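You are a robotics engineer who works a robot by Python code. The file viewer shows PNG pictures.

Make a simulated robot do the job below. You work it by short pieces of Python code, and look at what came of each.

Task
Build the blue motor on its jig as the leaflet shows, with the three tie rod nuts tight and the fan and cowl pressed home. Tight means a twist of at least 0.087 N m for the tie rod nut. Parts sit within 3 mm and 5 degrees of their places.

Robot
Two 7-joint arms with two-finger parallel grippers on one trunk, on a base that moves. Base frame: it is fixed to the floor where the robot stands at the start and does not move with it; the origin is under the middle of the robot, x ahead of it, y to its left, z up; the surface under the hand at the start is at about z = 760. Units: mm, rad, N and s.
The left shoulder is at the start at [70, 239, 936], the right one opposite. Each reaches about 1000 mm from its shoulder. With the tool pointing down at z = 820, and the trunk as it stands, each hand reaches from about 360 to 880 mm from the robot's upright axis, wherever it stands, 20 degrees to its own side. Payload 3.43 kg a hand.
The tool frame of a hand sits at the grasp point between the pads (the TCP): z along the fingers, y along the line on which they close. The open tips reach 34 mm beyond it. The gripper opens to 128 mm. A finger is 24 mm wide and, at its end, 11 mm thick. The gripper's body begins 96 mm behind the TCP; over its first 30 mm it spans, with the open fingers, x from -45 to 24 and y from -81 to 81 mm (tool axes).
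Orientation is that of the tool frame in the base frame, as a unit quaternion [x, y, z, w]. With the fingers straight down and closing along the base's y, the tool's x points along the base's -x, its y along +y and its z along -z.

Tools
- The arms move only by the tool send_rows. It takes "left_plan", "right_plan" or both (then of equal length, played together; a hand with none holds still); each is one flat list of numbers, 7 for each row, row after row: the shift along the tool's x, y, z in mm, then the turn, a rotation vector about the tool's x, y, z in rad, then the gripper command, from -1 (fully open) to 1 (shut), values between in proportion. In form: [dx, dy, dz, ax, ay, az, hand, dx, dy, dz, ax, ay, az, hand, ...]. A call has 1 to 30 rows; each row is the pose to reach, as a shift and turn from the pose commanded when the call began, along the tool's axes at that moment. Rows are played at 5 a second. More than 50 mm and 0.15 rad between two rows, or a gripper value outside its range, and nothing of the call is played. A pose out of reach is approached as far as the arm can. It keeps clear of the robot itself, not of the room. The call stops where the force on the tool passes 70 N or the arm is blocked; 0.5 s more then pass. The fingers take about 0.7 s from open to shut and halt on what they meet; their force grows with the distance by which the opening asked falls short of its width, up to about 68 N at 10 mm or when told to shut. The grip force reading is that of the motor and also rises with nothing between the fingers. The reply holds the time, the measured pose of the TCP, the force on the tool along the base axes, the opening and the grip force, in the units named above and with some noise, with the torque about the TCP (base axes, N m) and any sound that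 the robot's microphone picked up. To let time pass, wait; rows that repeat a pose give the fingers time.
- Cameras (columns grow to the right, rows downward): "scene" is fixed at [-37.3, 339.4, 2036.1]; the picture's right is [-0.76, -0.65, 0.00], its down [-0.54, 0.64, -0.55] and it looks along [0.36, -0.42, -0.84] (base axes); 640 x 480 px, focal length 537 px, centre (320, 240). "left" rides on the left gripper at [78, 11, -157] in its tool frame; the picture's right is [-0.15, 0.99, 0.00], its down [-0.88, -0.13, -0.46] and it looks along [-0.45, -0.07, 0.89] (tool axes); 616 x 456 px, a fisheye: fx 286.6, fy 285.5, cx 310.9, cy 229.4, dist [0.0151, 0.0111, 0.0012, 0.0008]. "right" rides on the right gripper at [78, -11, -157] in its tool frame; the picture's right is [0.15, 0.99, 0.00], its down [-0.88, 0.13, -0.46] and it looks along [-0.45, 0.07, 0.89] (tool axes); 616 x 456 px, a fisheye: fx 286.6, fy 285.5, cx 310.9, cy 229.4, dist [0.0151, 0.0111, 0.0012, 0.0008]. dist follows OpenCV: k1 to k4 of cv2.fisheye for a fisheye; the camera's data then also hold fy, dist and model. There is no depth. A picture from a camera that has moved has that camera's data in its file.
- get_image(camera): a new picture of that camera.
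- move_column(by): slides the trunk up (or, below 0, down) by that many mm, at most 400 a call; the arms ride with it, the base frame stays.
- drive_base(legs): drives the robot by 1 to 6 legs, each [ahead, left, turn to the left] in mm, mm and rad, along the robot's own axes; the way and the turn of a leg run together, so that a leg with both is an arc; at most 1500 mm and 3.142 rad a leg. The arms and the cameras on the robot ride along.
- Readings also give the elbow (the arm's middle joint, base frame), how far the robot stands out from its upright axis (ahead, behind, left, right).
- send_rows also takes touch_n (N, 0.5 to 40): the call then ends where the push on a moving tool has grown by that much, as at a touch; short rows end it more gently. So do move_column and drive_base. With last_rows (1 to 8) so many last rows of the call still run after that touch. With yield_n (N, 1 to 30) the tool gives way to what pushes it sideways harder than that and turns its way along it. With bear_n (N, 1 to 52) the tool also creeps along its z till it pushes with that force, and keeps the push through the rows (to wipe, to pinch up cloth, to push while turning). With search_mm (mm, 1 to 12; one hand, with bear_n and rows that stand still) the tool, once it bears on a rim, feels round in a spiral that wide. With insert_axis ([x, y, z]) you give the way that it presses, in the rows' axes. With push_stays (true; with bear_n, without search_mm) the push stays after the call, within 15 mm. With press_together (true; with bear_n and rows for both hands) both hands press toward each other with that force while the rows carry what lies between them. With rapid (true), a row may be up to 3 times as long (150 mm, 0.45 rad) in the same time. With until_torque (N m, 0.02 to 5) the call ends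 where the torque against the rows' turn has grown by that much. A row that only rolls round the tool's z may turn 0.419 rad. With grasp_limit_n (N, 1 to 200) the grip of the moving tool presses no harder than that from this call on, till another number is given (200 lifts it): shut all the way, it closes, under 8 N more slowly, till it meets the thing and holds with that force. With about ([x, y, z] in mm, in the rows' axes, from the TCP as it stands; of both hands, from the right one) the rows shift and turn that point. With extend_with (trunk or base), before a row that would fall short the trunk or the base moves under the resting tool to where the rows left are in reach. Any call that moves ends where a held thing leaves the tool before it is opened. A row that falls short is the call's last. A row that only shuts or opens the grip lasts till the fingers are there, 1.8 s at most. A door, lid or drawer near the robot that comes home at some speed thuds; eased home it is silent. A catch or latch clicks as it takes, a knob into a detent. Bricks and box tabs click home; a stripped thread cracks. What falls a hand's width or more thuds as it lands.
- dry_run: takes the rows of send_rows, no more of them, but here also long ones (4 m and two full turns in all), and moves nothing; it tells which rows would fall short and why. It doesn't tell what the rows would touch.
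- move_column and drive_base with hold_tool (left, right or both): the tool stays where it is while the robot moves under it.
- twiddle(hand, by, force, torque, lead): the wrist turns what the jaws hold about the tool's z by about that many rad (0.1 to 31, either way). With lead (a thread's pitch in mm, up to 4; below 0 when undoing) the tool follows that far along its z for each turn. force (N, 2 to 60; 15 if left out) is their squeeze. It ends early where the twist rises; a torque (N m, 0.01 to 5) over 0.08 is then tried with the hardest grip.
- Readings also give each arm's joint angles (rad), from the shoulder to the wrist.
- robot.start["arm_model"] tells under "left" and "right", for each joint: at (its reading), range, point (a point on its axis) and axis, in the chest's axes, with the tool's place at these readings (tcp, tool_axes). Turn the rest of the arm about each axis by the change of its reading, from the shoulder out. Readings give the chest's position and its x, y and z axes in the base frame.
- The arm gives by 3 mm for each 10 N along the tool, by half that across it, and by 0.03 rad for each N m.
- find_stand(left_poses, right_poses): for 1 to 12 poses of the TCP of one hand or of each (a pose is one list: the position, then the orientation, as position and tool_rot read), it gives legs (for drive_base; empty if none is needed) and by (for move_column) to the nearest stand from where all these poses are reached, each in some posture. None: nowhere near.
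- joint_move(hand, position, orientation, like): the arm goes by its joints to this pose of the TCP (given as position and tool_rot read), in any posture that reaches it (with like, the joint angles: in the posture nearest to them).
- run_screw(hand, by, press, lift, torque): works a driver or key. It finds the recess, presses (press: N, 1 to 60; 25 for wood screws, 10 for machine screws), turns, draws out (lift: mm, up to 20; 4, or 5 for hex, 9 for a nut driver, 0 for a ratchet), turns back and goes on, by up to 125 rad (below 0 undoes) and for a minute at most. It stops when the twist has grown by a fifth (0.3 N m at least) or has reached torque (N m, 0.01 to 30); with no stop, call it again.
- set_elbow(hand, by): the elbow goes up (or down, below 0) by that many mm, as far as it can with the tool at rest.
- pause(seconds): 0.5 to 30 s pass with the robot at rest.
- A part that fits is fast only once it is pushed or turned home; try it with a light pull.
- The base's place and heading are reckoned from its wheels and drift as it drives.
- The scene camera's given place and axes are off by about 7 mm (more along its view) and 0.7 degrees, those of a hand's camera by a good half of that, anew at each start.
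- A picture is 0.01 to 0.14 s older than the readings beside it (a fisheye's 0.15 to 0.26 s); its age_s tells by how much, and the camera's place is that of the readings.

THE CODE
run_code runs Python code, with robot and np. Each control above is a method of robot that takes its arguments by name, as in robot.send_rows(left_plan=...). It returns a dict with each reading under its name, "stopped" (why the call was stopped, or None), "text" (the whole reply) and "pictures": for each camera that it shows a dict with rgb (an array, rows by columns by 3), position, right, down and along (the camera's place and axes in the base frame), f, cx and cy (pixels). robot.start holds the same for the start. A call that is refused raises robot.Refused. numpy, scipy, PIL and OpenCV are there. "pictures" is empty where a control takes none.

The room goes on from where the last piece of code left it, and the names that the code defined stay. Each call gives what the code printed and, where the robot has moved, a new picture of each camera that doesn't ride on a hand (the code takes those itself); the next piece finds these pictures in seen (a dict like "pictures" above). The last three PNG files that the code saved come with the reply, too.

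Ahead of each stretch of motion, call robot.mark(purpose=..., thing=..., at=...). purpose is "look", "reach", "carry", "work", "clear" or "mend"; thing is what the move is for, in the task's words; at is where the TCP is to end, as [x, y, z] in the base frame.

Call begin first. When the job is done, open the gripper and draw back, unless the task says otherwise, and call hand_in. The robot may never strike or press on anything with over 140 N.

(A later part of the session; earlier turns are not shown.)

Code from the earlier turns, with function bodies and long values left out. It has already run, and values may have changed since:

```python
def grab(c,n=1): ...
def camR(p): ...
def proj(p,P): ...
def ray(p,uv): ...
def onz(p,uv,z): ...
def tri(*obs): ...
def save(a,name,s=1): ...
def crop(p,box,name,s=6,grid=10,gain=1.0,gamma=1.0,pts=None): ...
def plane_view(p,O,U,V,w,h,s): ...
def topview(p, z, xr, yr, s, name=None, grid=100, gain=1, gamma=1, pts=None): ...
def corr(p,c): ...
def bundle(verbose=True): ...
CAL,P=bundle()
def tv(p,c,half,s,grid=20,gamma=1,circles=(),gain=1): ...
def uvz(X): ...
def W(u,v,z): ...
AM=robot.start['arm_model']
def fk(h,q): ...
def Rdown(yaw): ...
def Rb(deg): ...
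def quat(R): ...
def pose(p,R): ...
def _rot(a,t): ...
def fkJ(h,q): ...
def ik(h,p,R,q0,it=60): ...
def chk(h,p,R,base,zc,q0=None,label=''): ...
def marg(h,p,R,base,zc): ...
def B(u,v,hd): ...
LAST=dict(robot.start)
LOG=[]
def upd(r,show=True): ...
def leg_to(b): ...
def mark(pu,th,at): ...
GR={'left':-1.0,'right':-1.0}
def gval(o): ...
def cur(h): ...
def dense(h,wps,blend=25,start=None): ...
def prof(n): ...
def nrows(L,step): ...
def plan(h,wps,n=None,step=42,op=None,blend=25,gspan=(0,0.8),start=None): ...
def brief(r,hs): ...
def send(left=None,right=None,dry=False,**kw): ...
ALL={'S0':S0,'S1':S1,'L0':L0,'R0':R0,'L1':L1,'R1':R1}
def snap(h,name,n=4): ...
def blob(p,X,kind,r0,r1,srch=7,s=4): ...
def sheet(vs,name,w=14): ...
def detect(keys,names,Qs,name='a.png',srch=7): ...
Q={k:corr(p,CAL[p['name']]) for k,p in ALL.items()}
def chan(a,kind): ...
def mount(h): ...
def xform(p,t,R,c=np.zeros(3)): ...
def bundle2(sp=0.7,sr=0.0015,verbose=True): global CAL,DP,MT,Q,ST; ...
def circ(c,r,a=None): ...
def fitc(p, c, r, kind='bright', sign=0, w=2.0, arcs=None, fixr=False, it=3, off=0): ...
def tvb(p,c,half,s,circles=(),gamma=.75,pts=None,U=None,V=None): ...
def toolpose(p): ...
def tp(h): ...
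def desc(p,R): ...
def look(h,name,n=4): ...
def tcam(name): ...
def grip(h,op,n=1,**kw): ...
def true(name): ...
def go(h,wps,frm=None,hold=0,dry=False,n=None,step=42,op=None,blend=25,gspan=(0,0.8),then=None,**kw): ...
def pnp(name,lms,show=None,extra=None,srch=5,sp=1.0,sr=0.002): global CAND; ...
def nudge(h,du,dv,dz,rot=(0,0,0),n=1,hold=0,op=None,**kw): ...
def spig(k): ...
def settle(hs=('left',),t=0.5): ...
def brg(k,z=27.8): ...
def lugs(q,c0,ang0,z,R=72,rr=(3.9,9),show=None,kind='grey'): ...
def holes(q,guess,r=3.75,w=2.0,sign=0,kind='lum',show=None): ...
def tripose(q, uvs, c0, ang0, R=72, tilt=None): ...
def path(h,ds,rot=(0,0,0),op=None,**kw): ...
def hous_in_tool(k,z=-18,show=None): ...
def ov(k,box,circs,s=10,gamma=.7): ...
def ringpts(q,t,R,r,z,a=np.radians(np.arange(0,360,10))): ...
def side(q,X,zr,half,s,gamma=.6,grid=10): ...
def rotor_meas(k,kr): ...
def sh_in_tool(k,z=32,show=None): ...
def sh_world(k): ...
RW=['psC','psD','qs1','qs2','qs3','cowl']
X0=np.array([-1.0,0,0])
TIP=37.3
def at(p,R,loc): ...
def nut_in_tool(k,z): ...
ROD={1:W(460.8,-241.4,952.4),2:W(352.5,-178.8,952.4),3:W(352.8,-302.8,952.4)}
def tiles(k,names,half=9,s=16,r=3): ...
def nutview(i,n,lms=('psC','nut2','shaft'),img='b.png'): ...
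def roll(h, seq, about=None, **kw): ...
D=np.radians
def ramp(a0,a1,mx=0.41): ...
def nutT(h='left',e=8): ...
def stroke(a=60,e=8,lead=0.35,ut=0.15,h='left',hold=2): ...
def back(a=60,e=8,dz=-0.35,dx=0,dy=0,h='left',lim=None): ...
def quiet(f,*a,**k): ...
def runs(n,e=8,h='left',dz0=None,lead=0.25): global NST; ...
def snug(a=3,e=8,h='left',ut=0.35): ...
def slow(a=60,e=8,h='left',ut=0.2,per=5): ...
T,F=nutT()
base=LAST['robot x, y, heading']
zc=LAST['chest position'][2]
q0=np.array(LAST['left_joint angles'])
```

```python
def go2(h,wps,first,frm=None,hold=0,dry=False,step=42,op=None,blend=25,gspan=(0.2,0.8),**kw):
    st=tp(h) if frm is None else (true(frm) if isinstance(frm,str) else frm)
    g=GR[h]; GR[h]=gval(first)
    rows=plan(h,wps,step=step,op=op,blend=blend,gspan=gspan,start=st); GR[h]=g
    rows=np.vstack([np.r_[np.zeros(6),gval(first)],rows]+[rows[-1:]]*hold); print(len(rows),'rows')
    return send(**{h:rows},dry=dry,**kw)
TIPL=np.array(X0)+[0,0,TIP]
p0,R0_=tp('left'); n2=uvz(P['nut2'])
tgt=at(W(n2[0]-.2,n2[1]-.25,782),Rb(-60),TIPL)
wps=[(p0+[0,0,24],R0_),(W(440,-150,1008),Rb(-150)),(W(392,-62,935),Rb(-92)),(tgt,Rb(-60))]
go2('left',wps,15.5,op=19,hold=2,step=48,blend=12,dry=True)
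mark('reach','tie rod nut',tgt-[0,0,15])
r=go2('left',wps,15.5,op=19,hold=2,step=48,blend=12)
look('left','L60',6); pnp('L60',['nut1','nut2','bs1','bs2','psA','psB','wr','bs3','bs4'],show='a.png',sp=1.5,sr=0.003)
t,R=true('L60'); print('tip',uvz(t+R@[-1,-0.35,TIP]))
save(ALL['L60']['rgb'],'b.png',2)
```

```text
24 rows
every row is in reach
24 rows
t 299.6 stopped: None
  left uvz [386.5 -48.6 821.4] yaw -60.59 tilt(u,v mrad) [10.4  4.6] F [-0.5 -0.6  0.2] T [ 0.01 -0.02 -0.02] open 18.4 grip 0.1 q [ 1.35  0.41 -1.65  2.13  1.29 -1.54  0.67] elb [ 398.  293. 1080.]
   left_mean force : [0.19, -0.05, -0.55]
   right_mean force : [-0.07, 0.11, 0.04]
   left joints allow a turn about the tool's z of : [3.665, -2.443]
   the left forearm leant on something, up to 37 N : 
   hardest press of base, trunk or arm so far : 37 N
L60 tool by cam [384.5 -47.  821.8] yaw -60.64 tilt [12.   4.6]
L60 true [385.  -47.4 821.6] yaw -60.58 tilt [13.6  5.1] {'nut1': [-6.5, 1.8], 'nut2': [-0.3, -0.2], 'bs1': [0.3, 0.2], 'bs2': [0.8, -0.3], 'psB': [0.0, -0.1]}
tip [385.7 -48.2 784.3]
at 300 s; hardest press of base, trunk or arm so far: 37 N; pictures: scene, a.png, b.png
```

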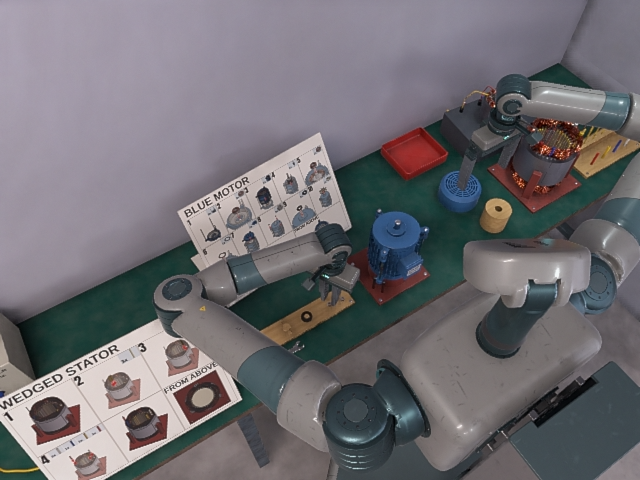

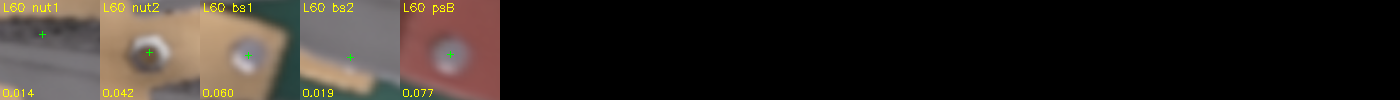

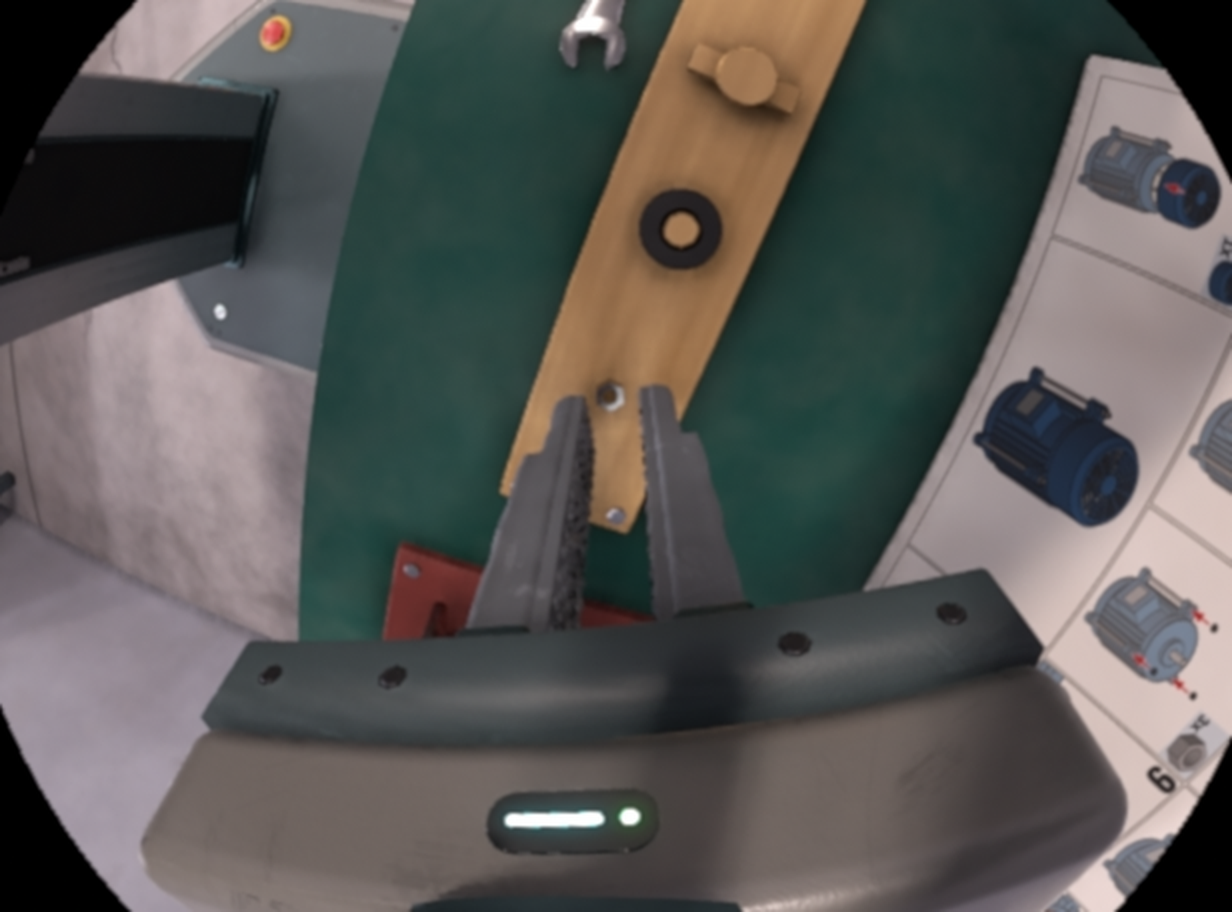

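```python
print([(l['time_s'],uvz(l['left_position']).round(0).tolist(),uvz(l['left_elbow']).round(0).tolist()) for l in LOG if l['left_position'][2]<830][-8:])
mark('mend','left elbow off the leaflet',cur('left')[0])
r=upd(robot.set_elbow(hand='left',by=110),False); brief(r,['left'])
look('left','L61',6); pnp('L61',['nut2','bs1','psB'],show='a.png',sp=1.5,sr=0.003)
t,R=true('L61'); print('tip',uvz(t+R@[-1,-0.35,TIP]))
look('scene','S61',4)
save(np.hstack([crop(ALL[k],(0,280,260,480),None,s=3,grid=20) for k in ('S27','S61')]),'b.png')
```

```text
[(11.8, [385.0, 143.0, 806.0], [328.0, 433.0, 1204.0]), (12.6, [384.0, 144.0, 804.0], [322.0, 440.0, 1194.0]), (112.8, [384.0, 206.0, 808.0], [263.0, 494.0, 1177.0]), (129.9, [383.0, 86.0, 807.0], [346.0, 407.0, 1145.0]), (161.6, [382.0, -18.0, 821.0], [406.0, 306.0, 1162.0]), (162.6, [383.0, -16.0, 804.0], [406.0, 303.0, 1148.0]), (164.0, [382.0, -16.0, 805.0], [406.0, 304.0, 1150.0]), (299.6, [386.0, -49.0, 821.0], [398.0, 293.0, 1080.0])]
t 300.9 stopped: None
  left uvz [383.5 -45.  818.3] yaw -60.59 tilt(u,v mrad) [5.9 4.1] F [ 0.2 -0.3  0.1] T [-0.01 -0.01  0.01] open 18.4 grip 0.0 q [ 1.61  0.35 -1.96  2.13  1.38 -1.24  0.74] elb [ 415.  270. 1175.]
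   the left forearm leant on something, up to 38 N : 
   hardest press of base, trunk or arm so far : 38 N
L61 tool by cam [381.3 -43.7 819.3] yaw -60.53 tilt [4.8 2.6]
L61 true [382.9 -45.1 818.7] yaw -60.42 tilt [6.2 2.4] {'nut2': [-0.2, 0.1], 'bs1': [0.1, 0.0], 'psB': [0.1, -0.0]}
tip [383.3 -46.1 781.4]
at 301 s; hardest press of base, trunk or arm so far: 38 N; pictures: scene, a.png, b.png
```

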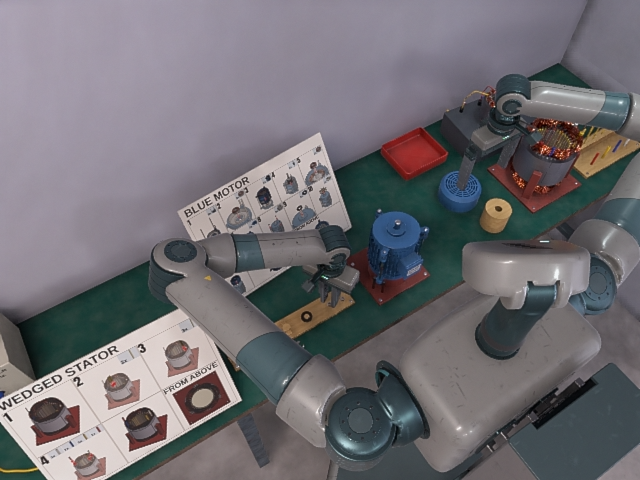

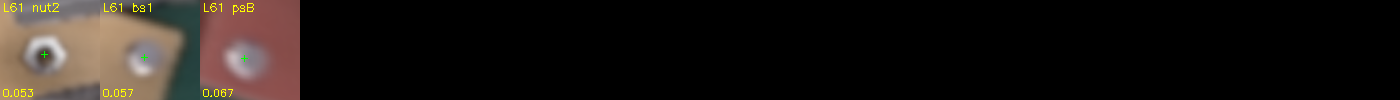

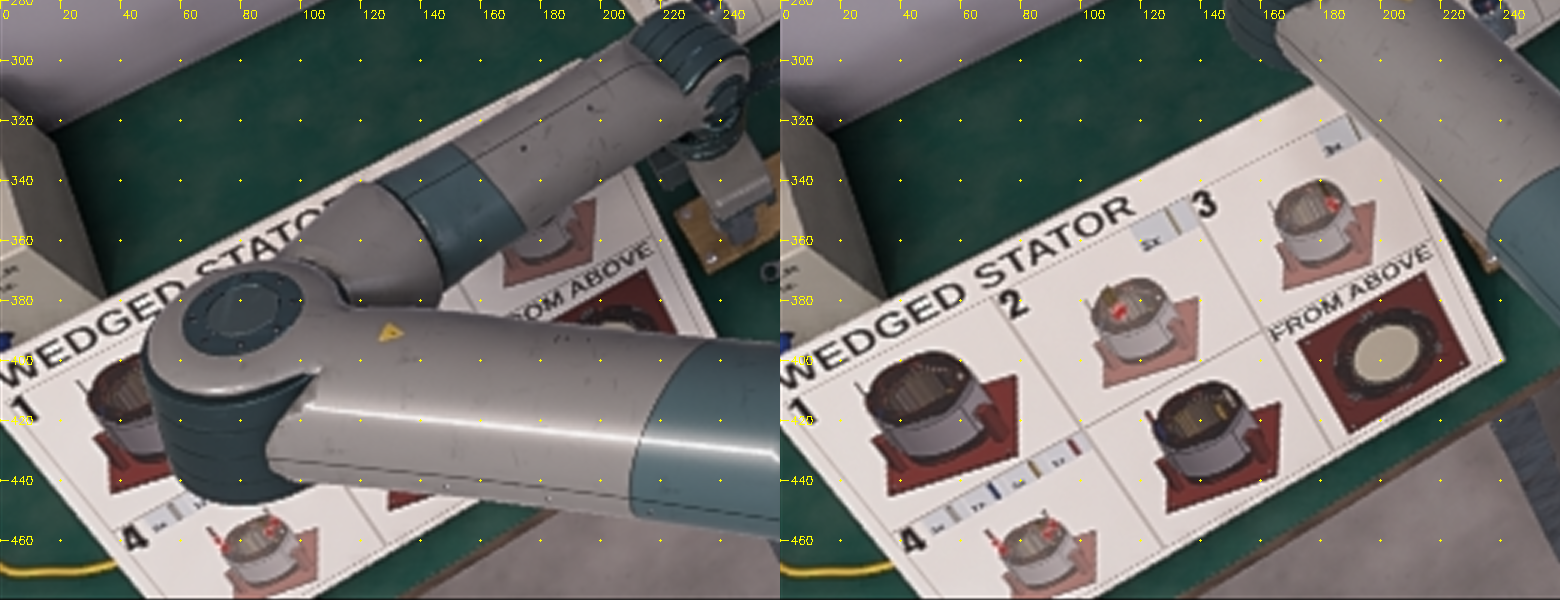

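```python
tgt=at(W(n2[0],n2[1],767.8),Rb(-60),[-1,-0.35,TIP])
mark('reach','tie rod nut',tgt)
r=go('left',[(tgt,Rb(-60))],frm='L61',hold=1,step=12,then=0,grasp_limit_n=20)
look('left','L62',6); pnp('L62',['bs1','psB'],show='a.png',sp=1.5,sr=0.003)
t,R=true('L62'); print('tip',uvz(t+R@[-1,-0.35,TIP]))
save(np.hstack([crop(ALL[k],(285,185,335,235),None,s=14,gamma=.7) for k in ('L45','L62')]),'b.png')
```

```text
t 303.6 stopped: None
  left uvz [383.3 -44.7 806. ] yaw -60.11 tilt(u,v mrad) [-4.5 -0.4] F [0.1 0.6 2.7] T [-0.04  0.03  0.01] open 9.2 grip 43.8 q [ 1.58  0.36 -1.97  2.11  1.37 -1.22  0.74] elb [ 417.  271. 1163.]
   left_mean force : [-0.24, 0.1, 0.6]
   right_mean force : [0.03, 0.11, 0.05]
   left joints allow a turn about the tool's z of : [3.665, -2.269]
   hardest press of base, trunk or arm so far : 38 N
L62 tool by cam [383.3 -42.6 805.4] yaw -60.12 tilt [-3.3 -1. ]
L62 true [382.7 -43.7 804.9] yaw -60.07 tilt [-4.  -1.7] {'bs1': [-0.1, -0.1], 'psB': [0.1, 0.1]}
tip [382.7 -44.8 767.6]
at 304 s; hardest press of base, trunk or arm so far: 38 N; pictures: scene, a.png, b.png
```

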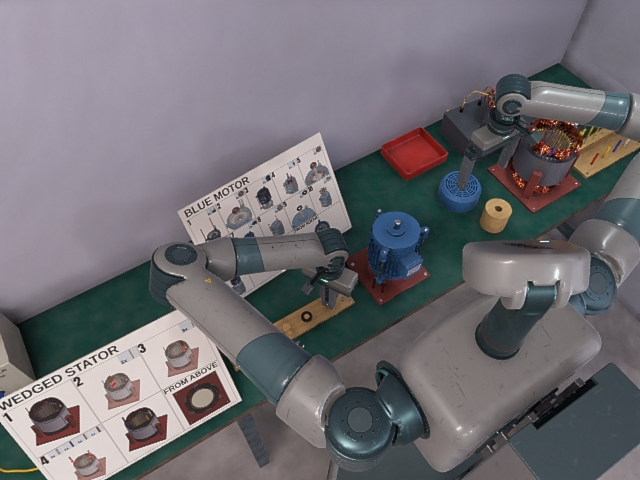

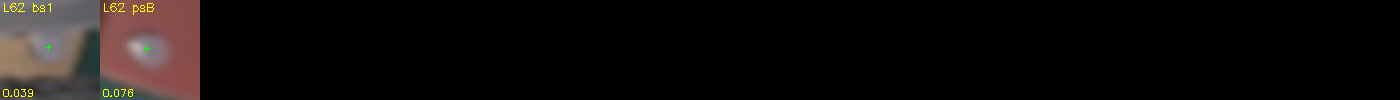

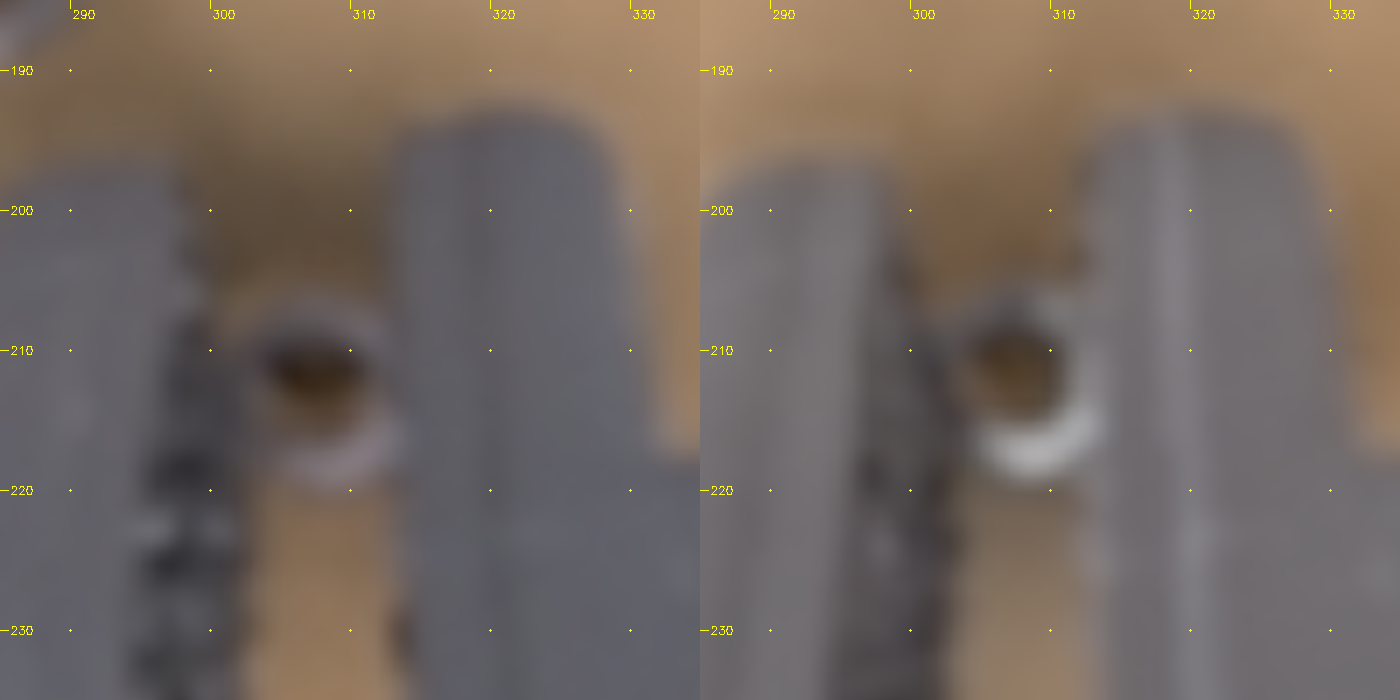

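```python
p0,R0_=true('L62'); r3=uvz(ROD[3])
tgt=at(W(r3[0],r3[1],970),Rb(45),[-1,-0.35,TIP])
wps=[(p0+[0,0,40],R0_),(W(378,-75,985),Rb(-15)),(W(358,-170,1036),Rb(12)),(W(352,-265,1036),Rb(36)),(tgt,Rb(45))]
go('left',wps,hold=2,step=48,blend=18,dry=True)
mark('carry','tie rod nut',tgt-[0,0,20])
r=go('left',wps,frm='L62',hold=2,step=48,blend=18)
look('left','L63',6); pnp('L63',['shaft','psD','psB','psC','cowl','qs1','nut1','bs2','r3'],show='a.png',sp=1.5,sr=0.003)
t,R=true('L63'); print('tip',uvz(t+R@[-1,-0.35,TIP]))
save(ALL['L63']['rgb'],'b.png',2)
look('right','R63',6); pnp('R63',['psC','psD','qs1','qs2','qs3','cowl','shaft'])
save(np.hstack([crop(ALL['L63'],(280,175,340,237.5),None,s=12,gamma=.8),side(Q['R63'],ROD[3],(925,1000),30,10,gamma=.8)]),'c.png')
```

```text
every row is in reach
t 307.7 stopped: None
  left uvz [ 352.2 -303.8 1007. ] yaw 44.61 tilt(u,v mrad) [2.4 3.8] F [1.  0.3 0. ] T [ 0.    0.   -0.05] open 9.2 grip 44.0 q [ 2.   -0.23 -1.77  1.65  1.97 -1.27  2.55] elb [ 381.   24. 1333.]
   left_mean force : [-0.05, -0.12, 0.0]
   right_mean force : [-0.21, -0.07, 0.08]
   left joints allow a turn about the tool's z of : [5.585, -0.524]
   hardest press of base, trunk or arm so far : 38 N
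L63 tool by cam [ 353.4 -303.6 1006.3] yaw 44.63 tilt [0.6 4.2]
Traceback (most recent call last):
  File "code120", line 7, in <module>
    look('left','L63',6); pnp('L63',['shaft','psD','psB','psC','cowl','qs1','nut1','bs2','r3'],show='a.png',sp=1.5,sr=0.003)
                          ~~~^^^^^^^^^^^^^^^^^^^^^^^^^^^^^^^^^^^^^^^^^^^^^^^^^^^^^^^^^^^^^^^^^^^^^^^^^^^^^^^^^^^^^^^^^^^^^^^
  File "code27", line 7, in pnp
    detect([name],lms,Q,name=show or '/tmp/_x.jpg',srch=srch)
    ~~~~~~^^^^^^^^^^^^^^^^^^^^^^^^^^^^^^^^^^^^^^^^^^^^^^^^^^^
  File "code17", line 37, in detect
    uv,Y,sc,v=blob(Qs[k],P[n],*KIND[n],srch=srch)
                               ~~~~^^^
KeyError: 'r3'
at 308 s; hardest press of base, trunk or arm so far: 38 N; pictures: scene
```

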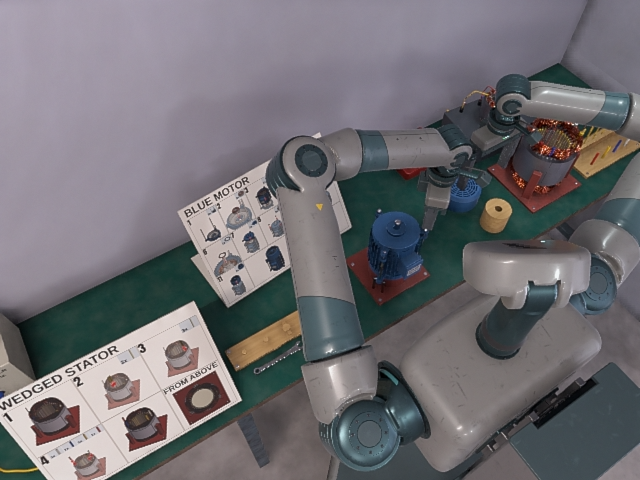

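```python
pnp('L63',['shaft','psD','psB','psC','cowl','qs1','nut1','bs2'],show='a.png',sp=1.5,sr=0.003)
t,R=true('L63'); print('tip',uvz(t+R@[-1,-0.35,TIP]))
save(ALL['L63']['rgb'],'b.png',2)
look('right','R63',6); pnp('R63',['psC','psD','qs1','qs2','qs3','cowl','shaft'])
save(np.hstack([crop(ALL['L63'],(280,175,340,237.5),None,s=12,gamma=.8,pts=proj(Q['L63'],np.array([np.r_[ROD[3][:2],z] for z in (952.4,941)]))),side(Q['R63'],ROD[3],(925,1000),30,10,gamma=.8)]),'c.png')
```

```text
L63 true [ 352.4 -304.6 1006.1] yaw 44.59 tilt [3.5 5.6] {'shaft': [-0.1, -3.7], 'psD': [-0.1, 0.1], 'psB': [2.1, 2.6], 'psC': [0.2, 0.4], 'cowl': [-0.5, -0.1], 'nut1': [-0.1, 0.2], 'bs2': [-0.0, -0.4]}
tip [ 353.5 -303.9  968.8]
R63 tool by cam [ 400.6 -519.5 1002.1] yaw 0.00 tilt [1.6 2.7]
R63 true [ 399.8 -519.1 1002.1] yaw 0.04 tilt [4.1 2.3] {'psC': [-0.4, 0.7], 'psD': [-0.4, 0.3], 'qs1': [0.1, 0.1], 'qs2': [0.2, 0.1], 'qs3': [-0.0, -0.3], 'cowl': [-0.1, -0.1], 'shaft': [0.7, -3.3]}
at 308 s; hardest press of base, trunk or arm so far: 38 N; pictures: a.png, b.png, c.png
```

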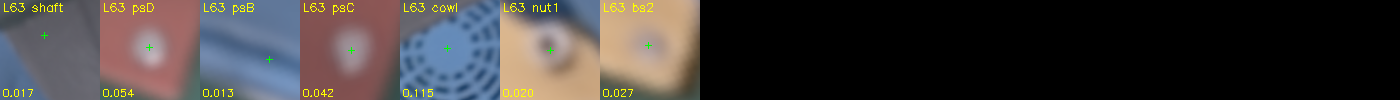

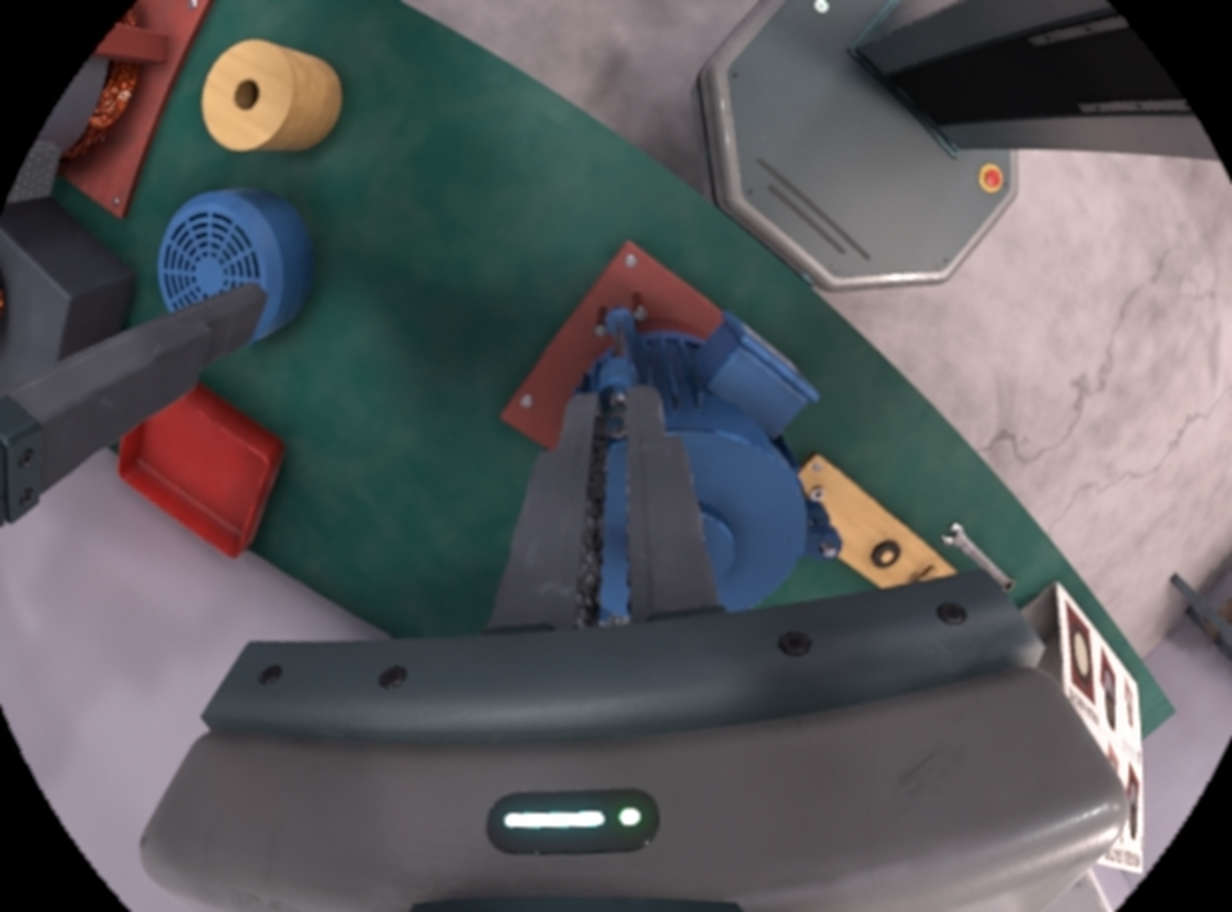

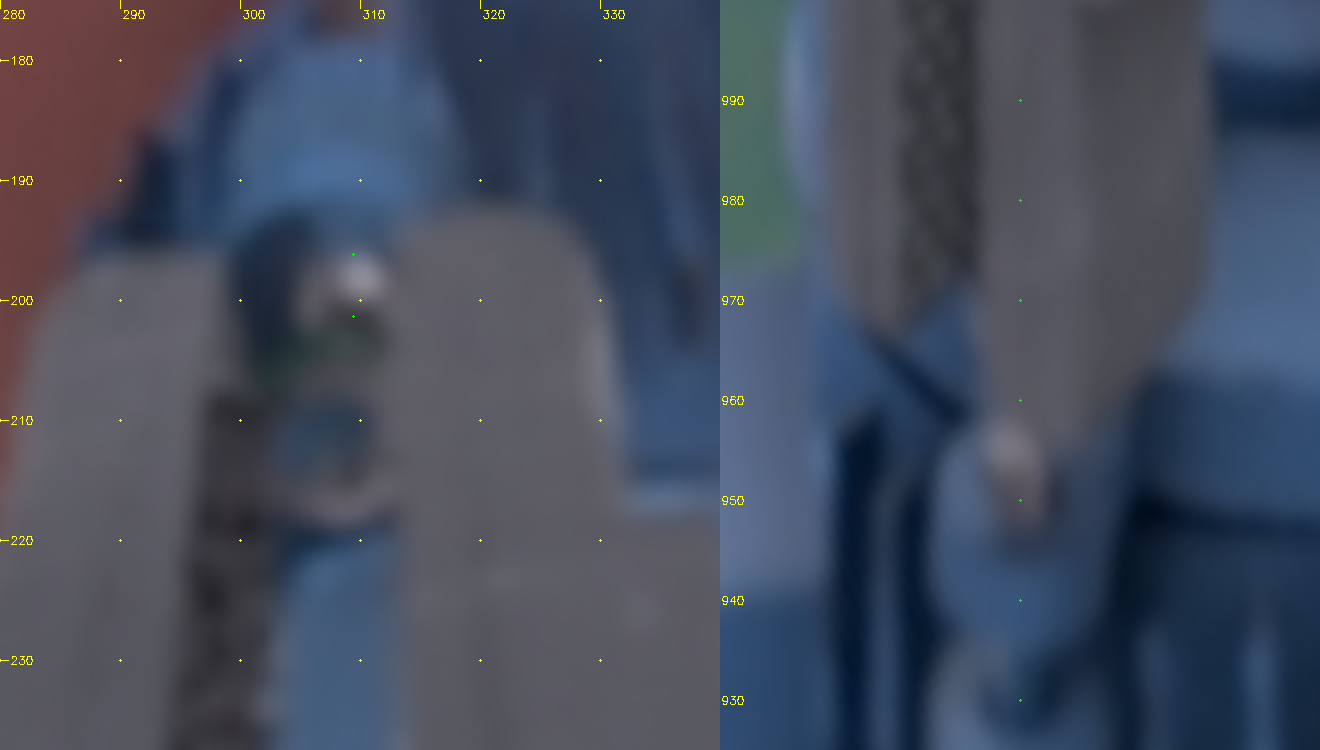

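```python
box=(480,140,616,275)
a=[crop(ALL[k],box,None,s=6.5,gamma=.7,grid=10) for k in ('R58','R63')]
save(np.hstack(a),'a.png')
save(crop(ALL['L63'],(270,130,450,320),None,s=6,gamma=.7,grid=20,pts=proj(Q['L63'],np.vstack([circ(W(389.3,-241.2,947.7),58,np.radians(np.arange(0,360,5))),circ(W(389.3,-241.2,957.2),23,np.radians(np.arange(0,360,10))),ROD[2][None]]))),'b.png')
```

```text
at 308 s; hardest press of base, trunk or arm so far: 38 N; pictures: a.png, b.png
```

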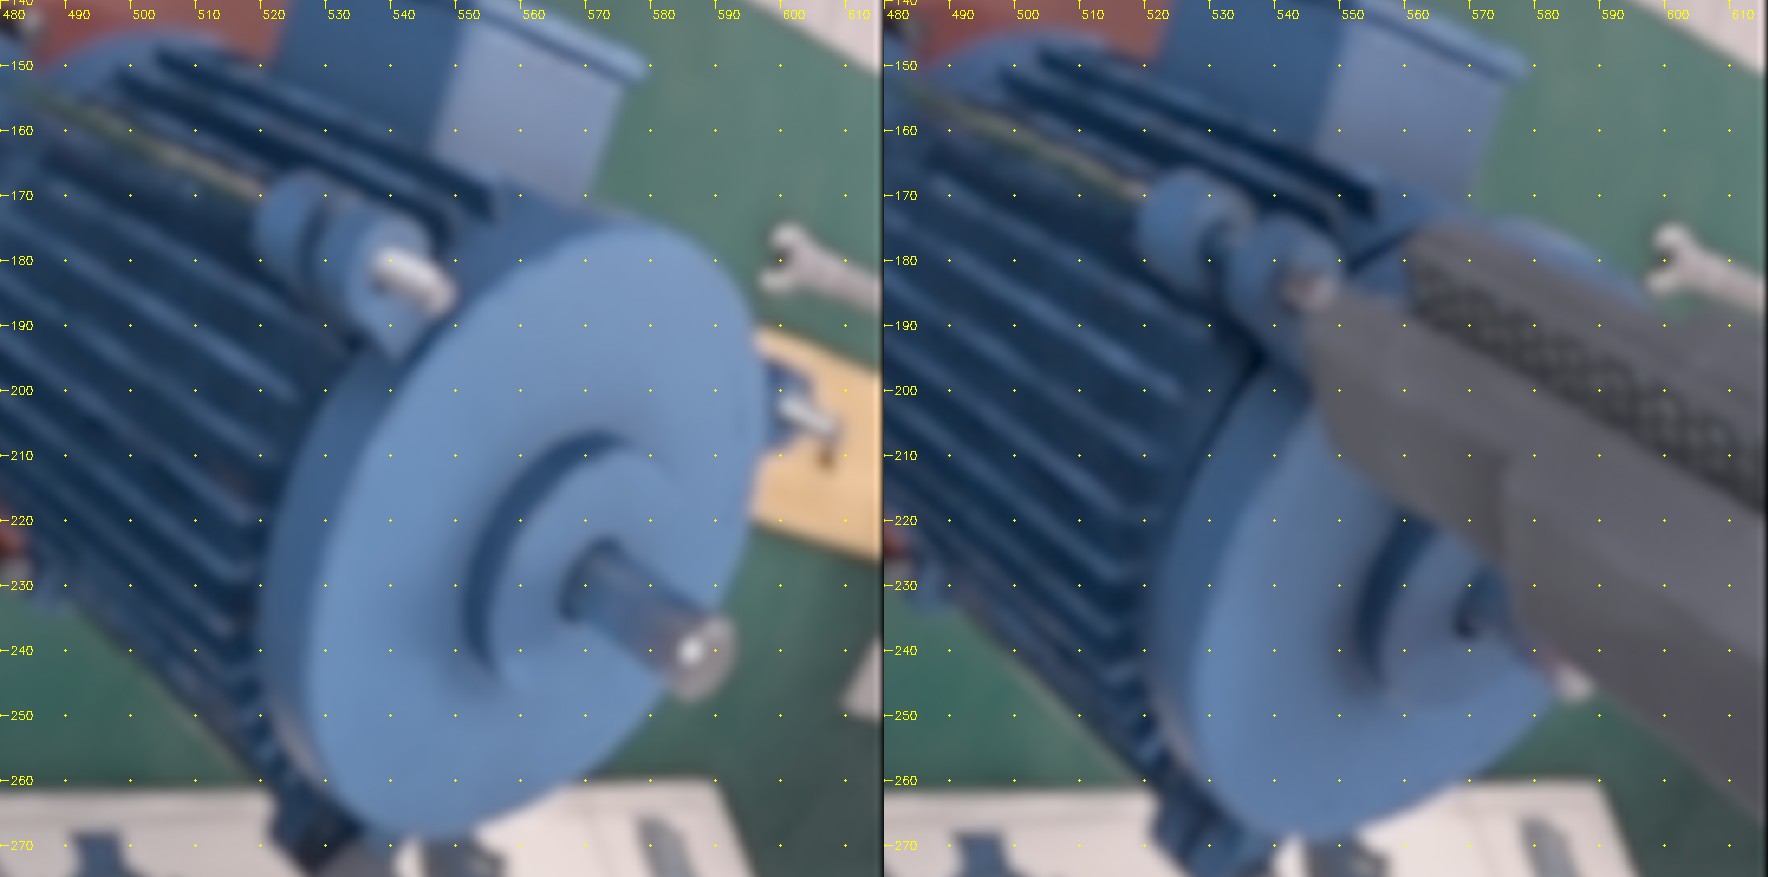

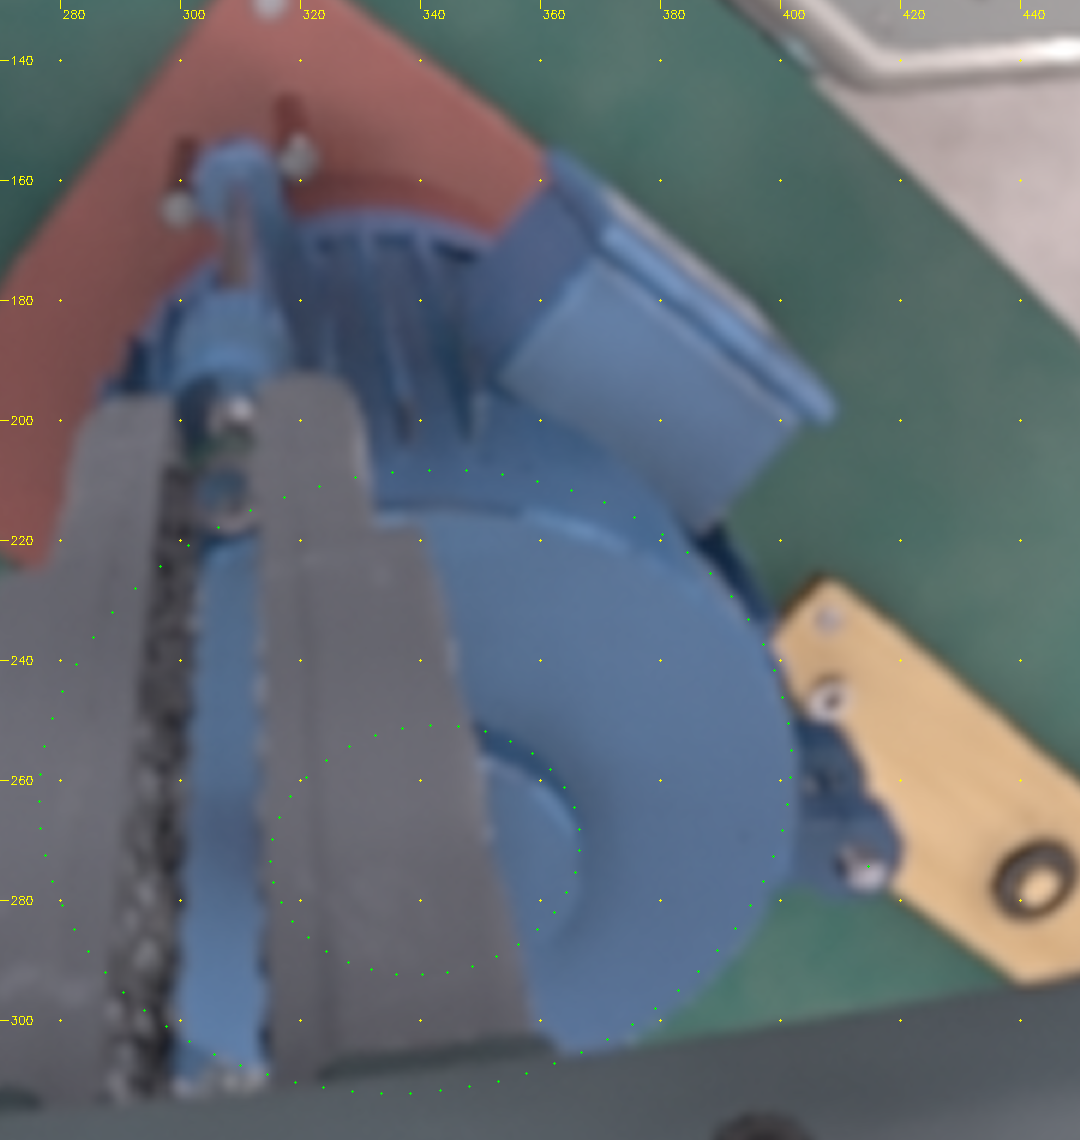

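```python
pnp('L63',['psD','psC','cowl','nut1','bs2'],sp=1.5,sr=0.003)
pnp('R63',['psC','psD','qs1','qs2','qs3','cowl']); pnp('R58',['psC','psD','qs1','qs2','qs3','cowl'])
t,R=true('L63'); print('tip',uvz(t+R@[-1,-0.35,TIP]))
X=np.array([np.r_[ROD[3][:2],z] for z in (954.7,941.5)])
save(np.hstack([crop(ALL['L63'],(295,188,322,222),None,s=20,gamma=.8,pts=proj(Q['L63'],X)),crop(ALL['R58'],(528,168,555,202),None,s=20,gamma=.8,pts=proj(Q['R58'],X)),crop(ALL['R63'],(528,168,555,202),None,s=20,gamma=.8,pts=proj(Q['R63'],X))]),'a.png')
save(np.hstack([crop(ALL[k],(470,50,616,380),None,s=4,gamma=.6,grid=0) for k in ('L60','L62')]),'b.png')
```

```text
L63 true [ 353.  -304.  1006.8] yaw 44.57 tilt [1.  3.1] {'psD': [-0.1, 0.0], 'psC': [0.3, 0.4], 'cowl': [-0.1, -0.3], 'nut1': [-0.0, 0.2], 'bs2': [-0.0, -0.4]}
R63 true [ 400.8 -519.2 1001.8] yaw -0.04 tilt [1.5 2.4] {'psC': [-0.0, 0.5], 'psD': [-0.2, -0.2], 'qs1': [0.1, -0.0], 'qs2': [0.2, 0.2], 'qs3': [-0.1, -0.2], 'cowl': [0.1, -0.2]}
R58 true [ 400.6 -519.8 1001.6] yaw -0.12 tilt [1.2 2.4] {'psC': [-0.0, 0.5], 'psD': [-0.2, -0.1], 'qs1': [0.1, -0.0], 'qs2': [-0.0, -0.5], 'qs3': [-0.0, 0.0], 'cowl': [0.1, 0.1]}
tip [ 353.9 -303.5  969.5]
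at 308 s; hardest press of base, trunk or arm so far: 38 N; pictures: a.png, b.png
```

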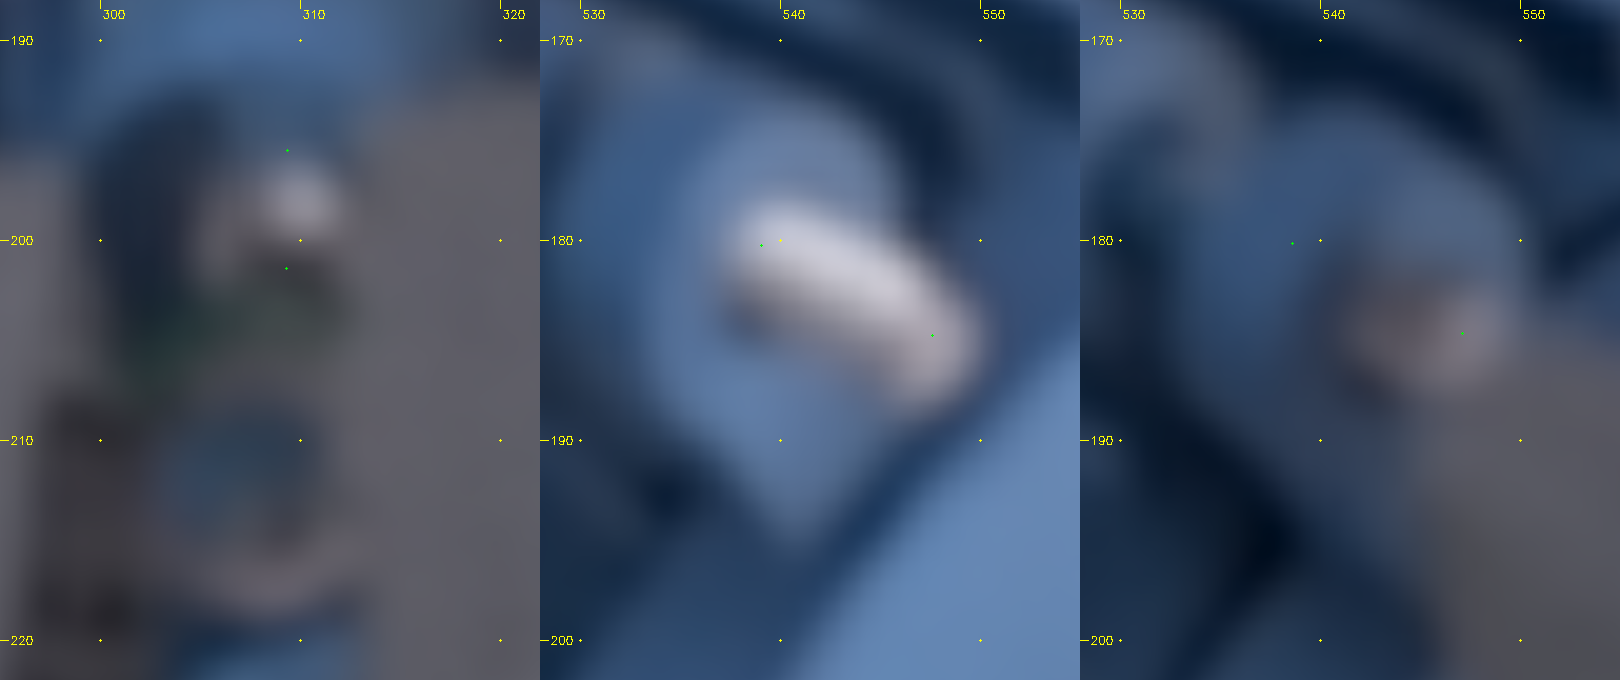

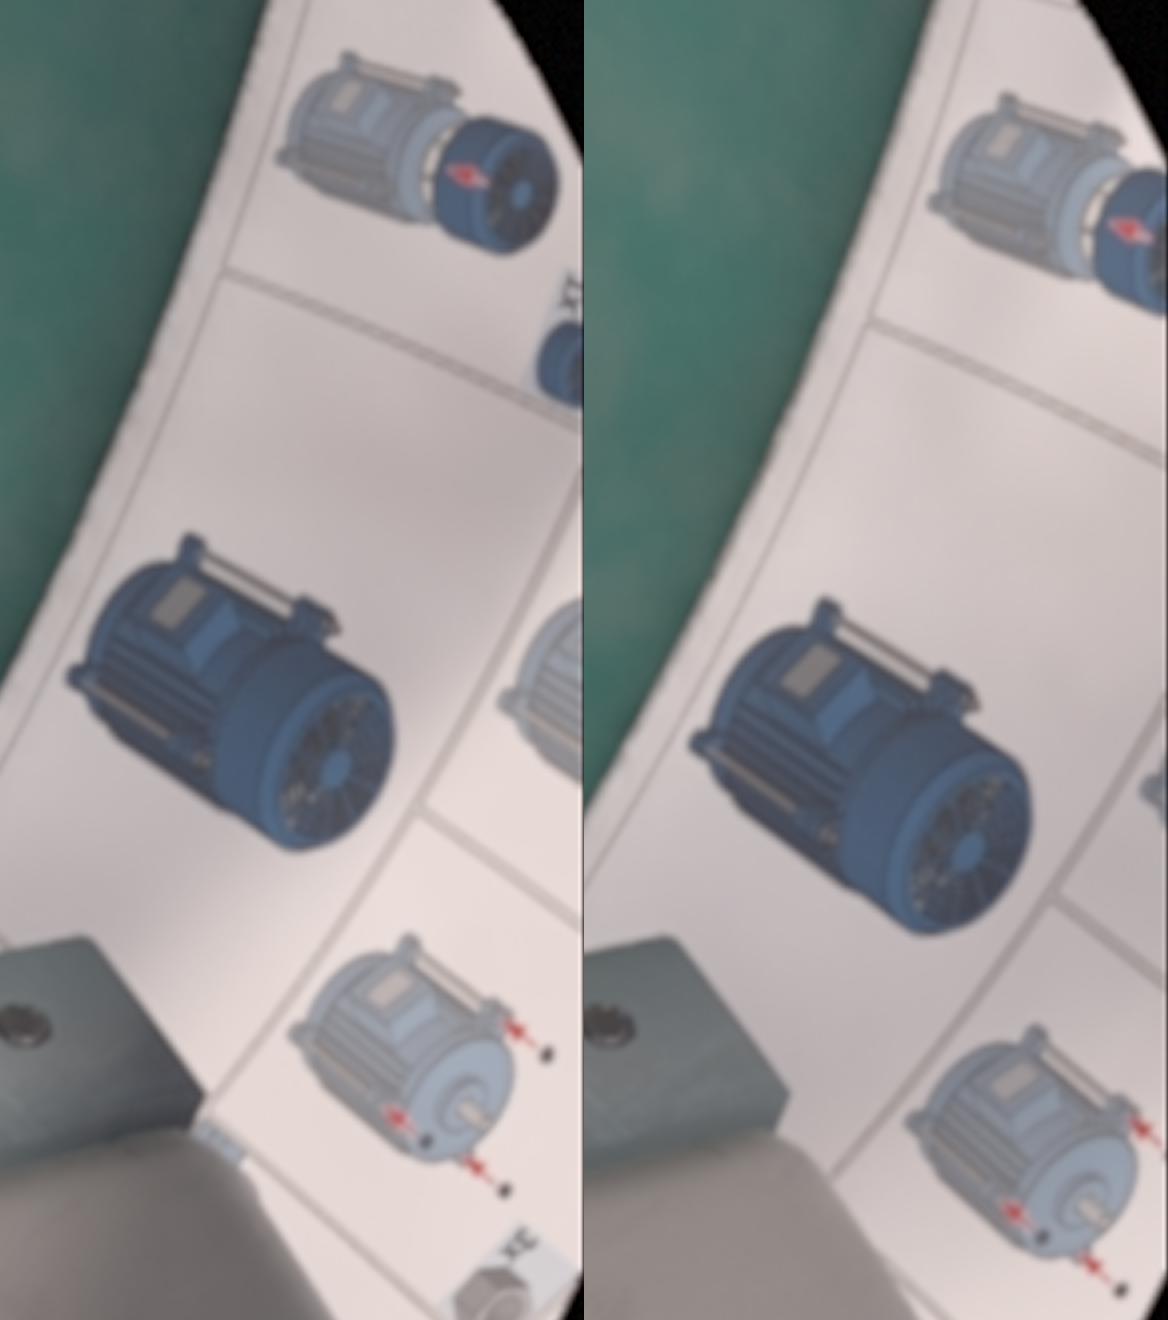

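```python
ROD[3]=W(353.6,-302.8,954.7)
NC=np.array([-1,-0.35,TIP])
tgt=at(W(353.6,-302.8,958.5),Rb(60),NC)
r=go('left',[(tgt,Rb(60))],frm='L63',hold=2,step=40)
def nv(i,n,lms,zs=(954.7,941.5)):
    L='L%d'%i;Rr='R%d'%i
    look('left',L,6);pnp(L,list(lms),sp=1.5,sr=0.003,show='a.png')
    look('right',Rr,6);pnp(Rr,RW)
    t,R=true(L);print('tip centre',uvz(t+R@NC))
    X=np.array([np.r_[ROD[n][:2],z] for z in zs])
    save(np.hstack([crop(ALL[L],(280,180,340,242.5),None,s=12,gamma=.7,pts=proj(Q[L],X)),crop(ALL[Rr],(491,155,616,280),None,s=6,gamma=.7)]),'b.png')
nv(64,3,['psD','psC','cowl','nut1','bs2'])
```

```text
t 309.3 stopped: None
  left uvz [ 351.5 -303.7  998.2] yaw 60.32 tilt(u,v mrad) [-1.5 -1.3] F [-0.7  0.6 -0.3] T [ 0.05 -0.    0.02] open 9.2 grip 44.1 q [ 2.01 -0.23 -1.81  1.66  1.99 -1.22  2.82] elb [ 384.   18. 1336.]
   left_mean force : [0.04, 0.05, -0.29]
   right_mean force : [0.02, 0.1, -0.09]
   left joints allow a turn about the tool's z of : [5.934, -0.349]
   hardest press of base, trunk or arm so far : 38 N
L64 tool by cam [ 352.9 -304.9  996.8] yaw 60.45 tilt [ 0.1 -1.4]
L64 true [ 353.  -304.3  998. ] yaw 60.32 tilt [0.7 0.1] {'psD': [-0.0, 0.1], 'psC': [0.1, 0.2], 'cowl': [-0.0, -0.2], 'nut1': [-0.9, 0.6], 'bs2': [2.0, -0.9]}
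R64 tool by cam [ 400.7 -519.5 1002.1] yaw 0.00 tilt [1.7 2.8]
R64 true [ 400.7 -519.2 1001.9] yaw -0.06 tilt [1.2 2.3] {'psC': [-0.0, 0.5], 'psD': [-0.2, -0.2], 'qs1': [0.1, -0.0], 'qs2': [0.3, 0.1], 'qs3': [-0.2, -0.2], 'cowl': [0.0, -0.1]}
tip centre [ 353.8 -303.6  960.7]
at 309 s; hardest press of base, trunk or arm so far: 38 N; pictures: scene, a.png, b.png
```

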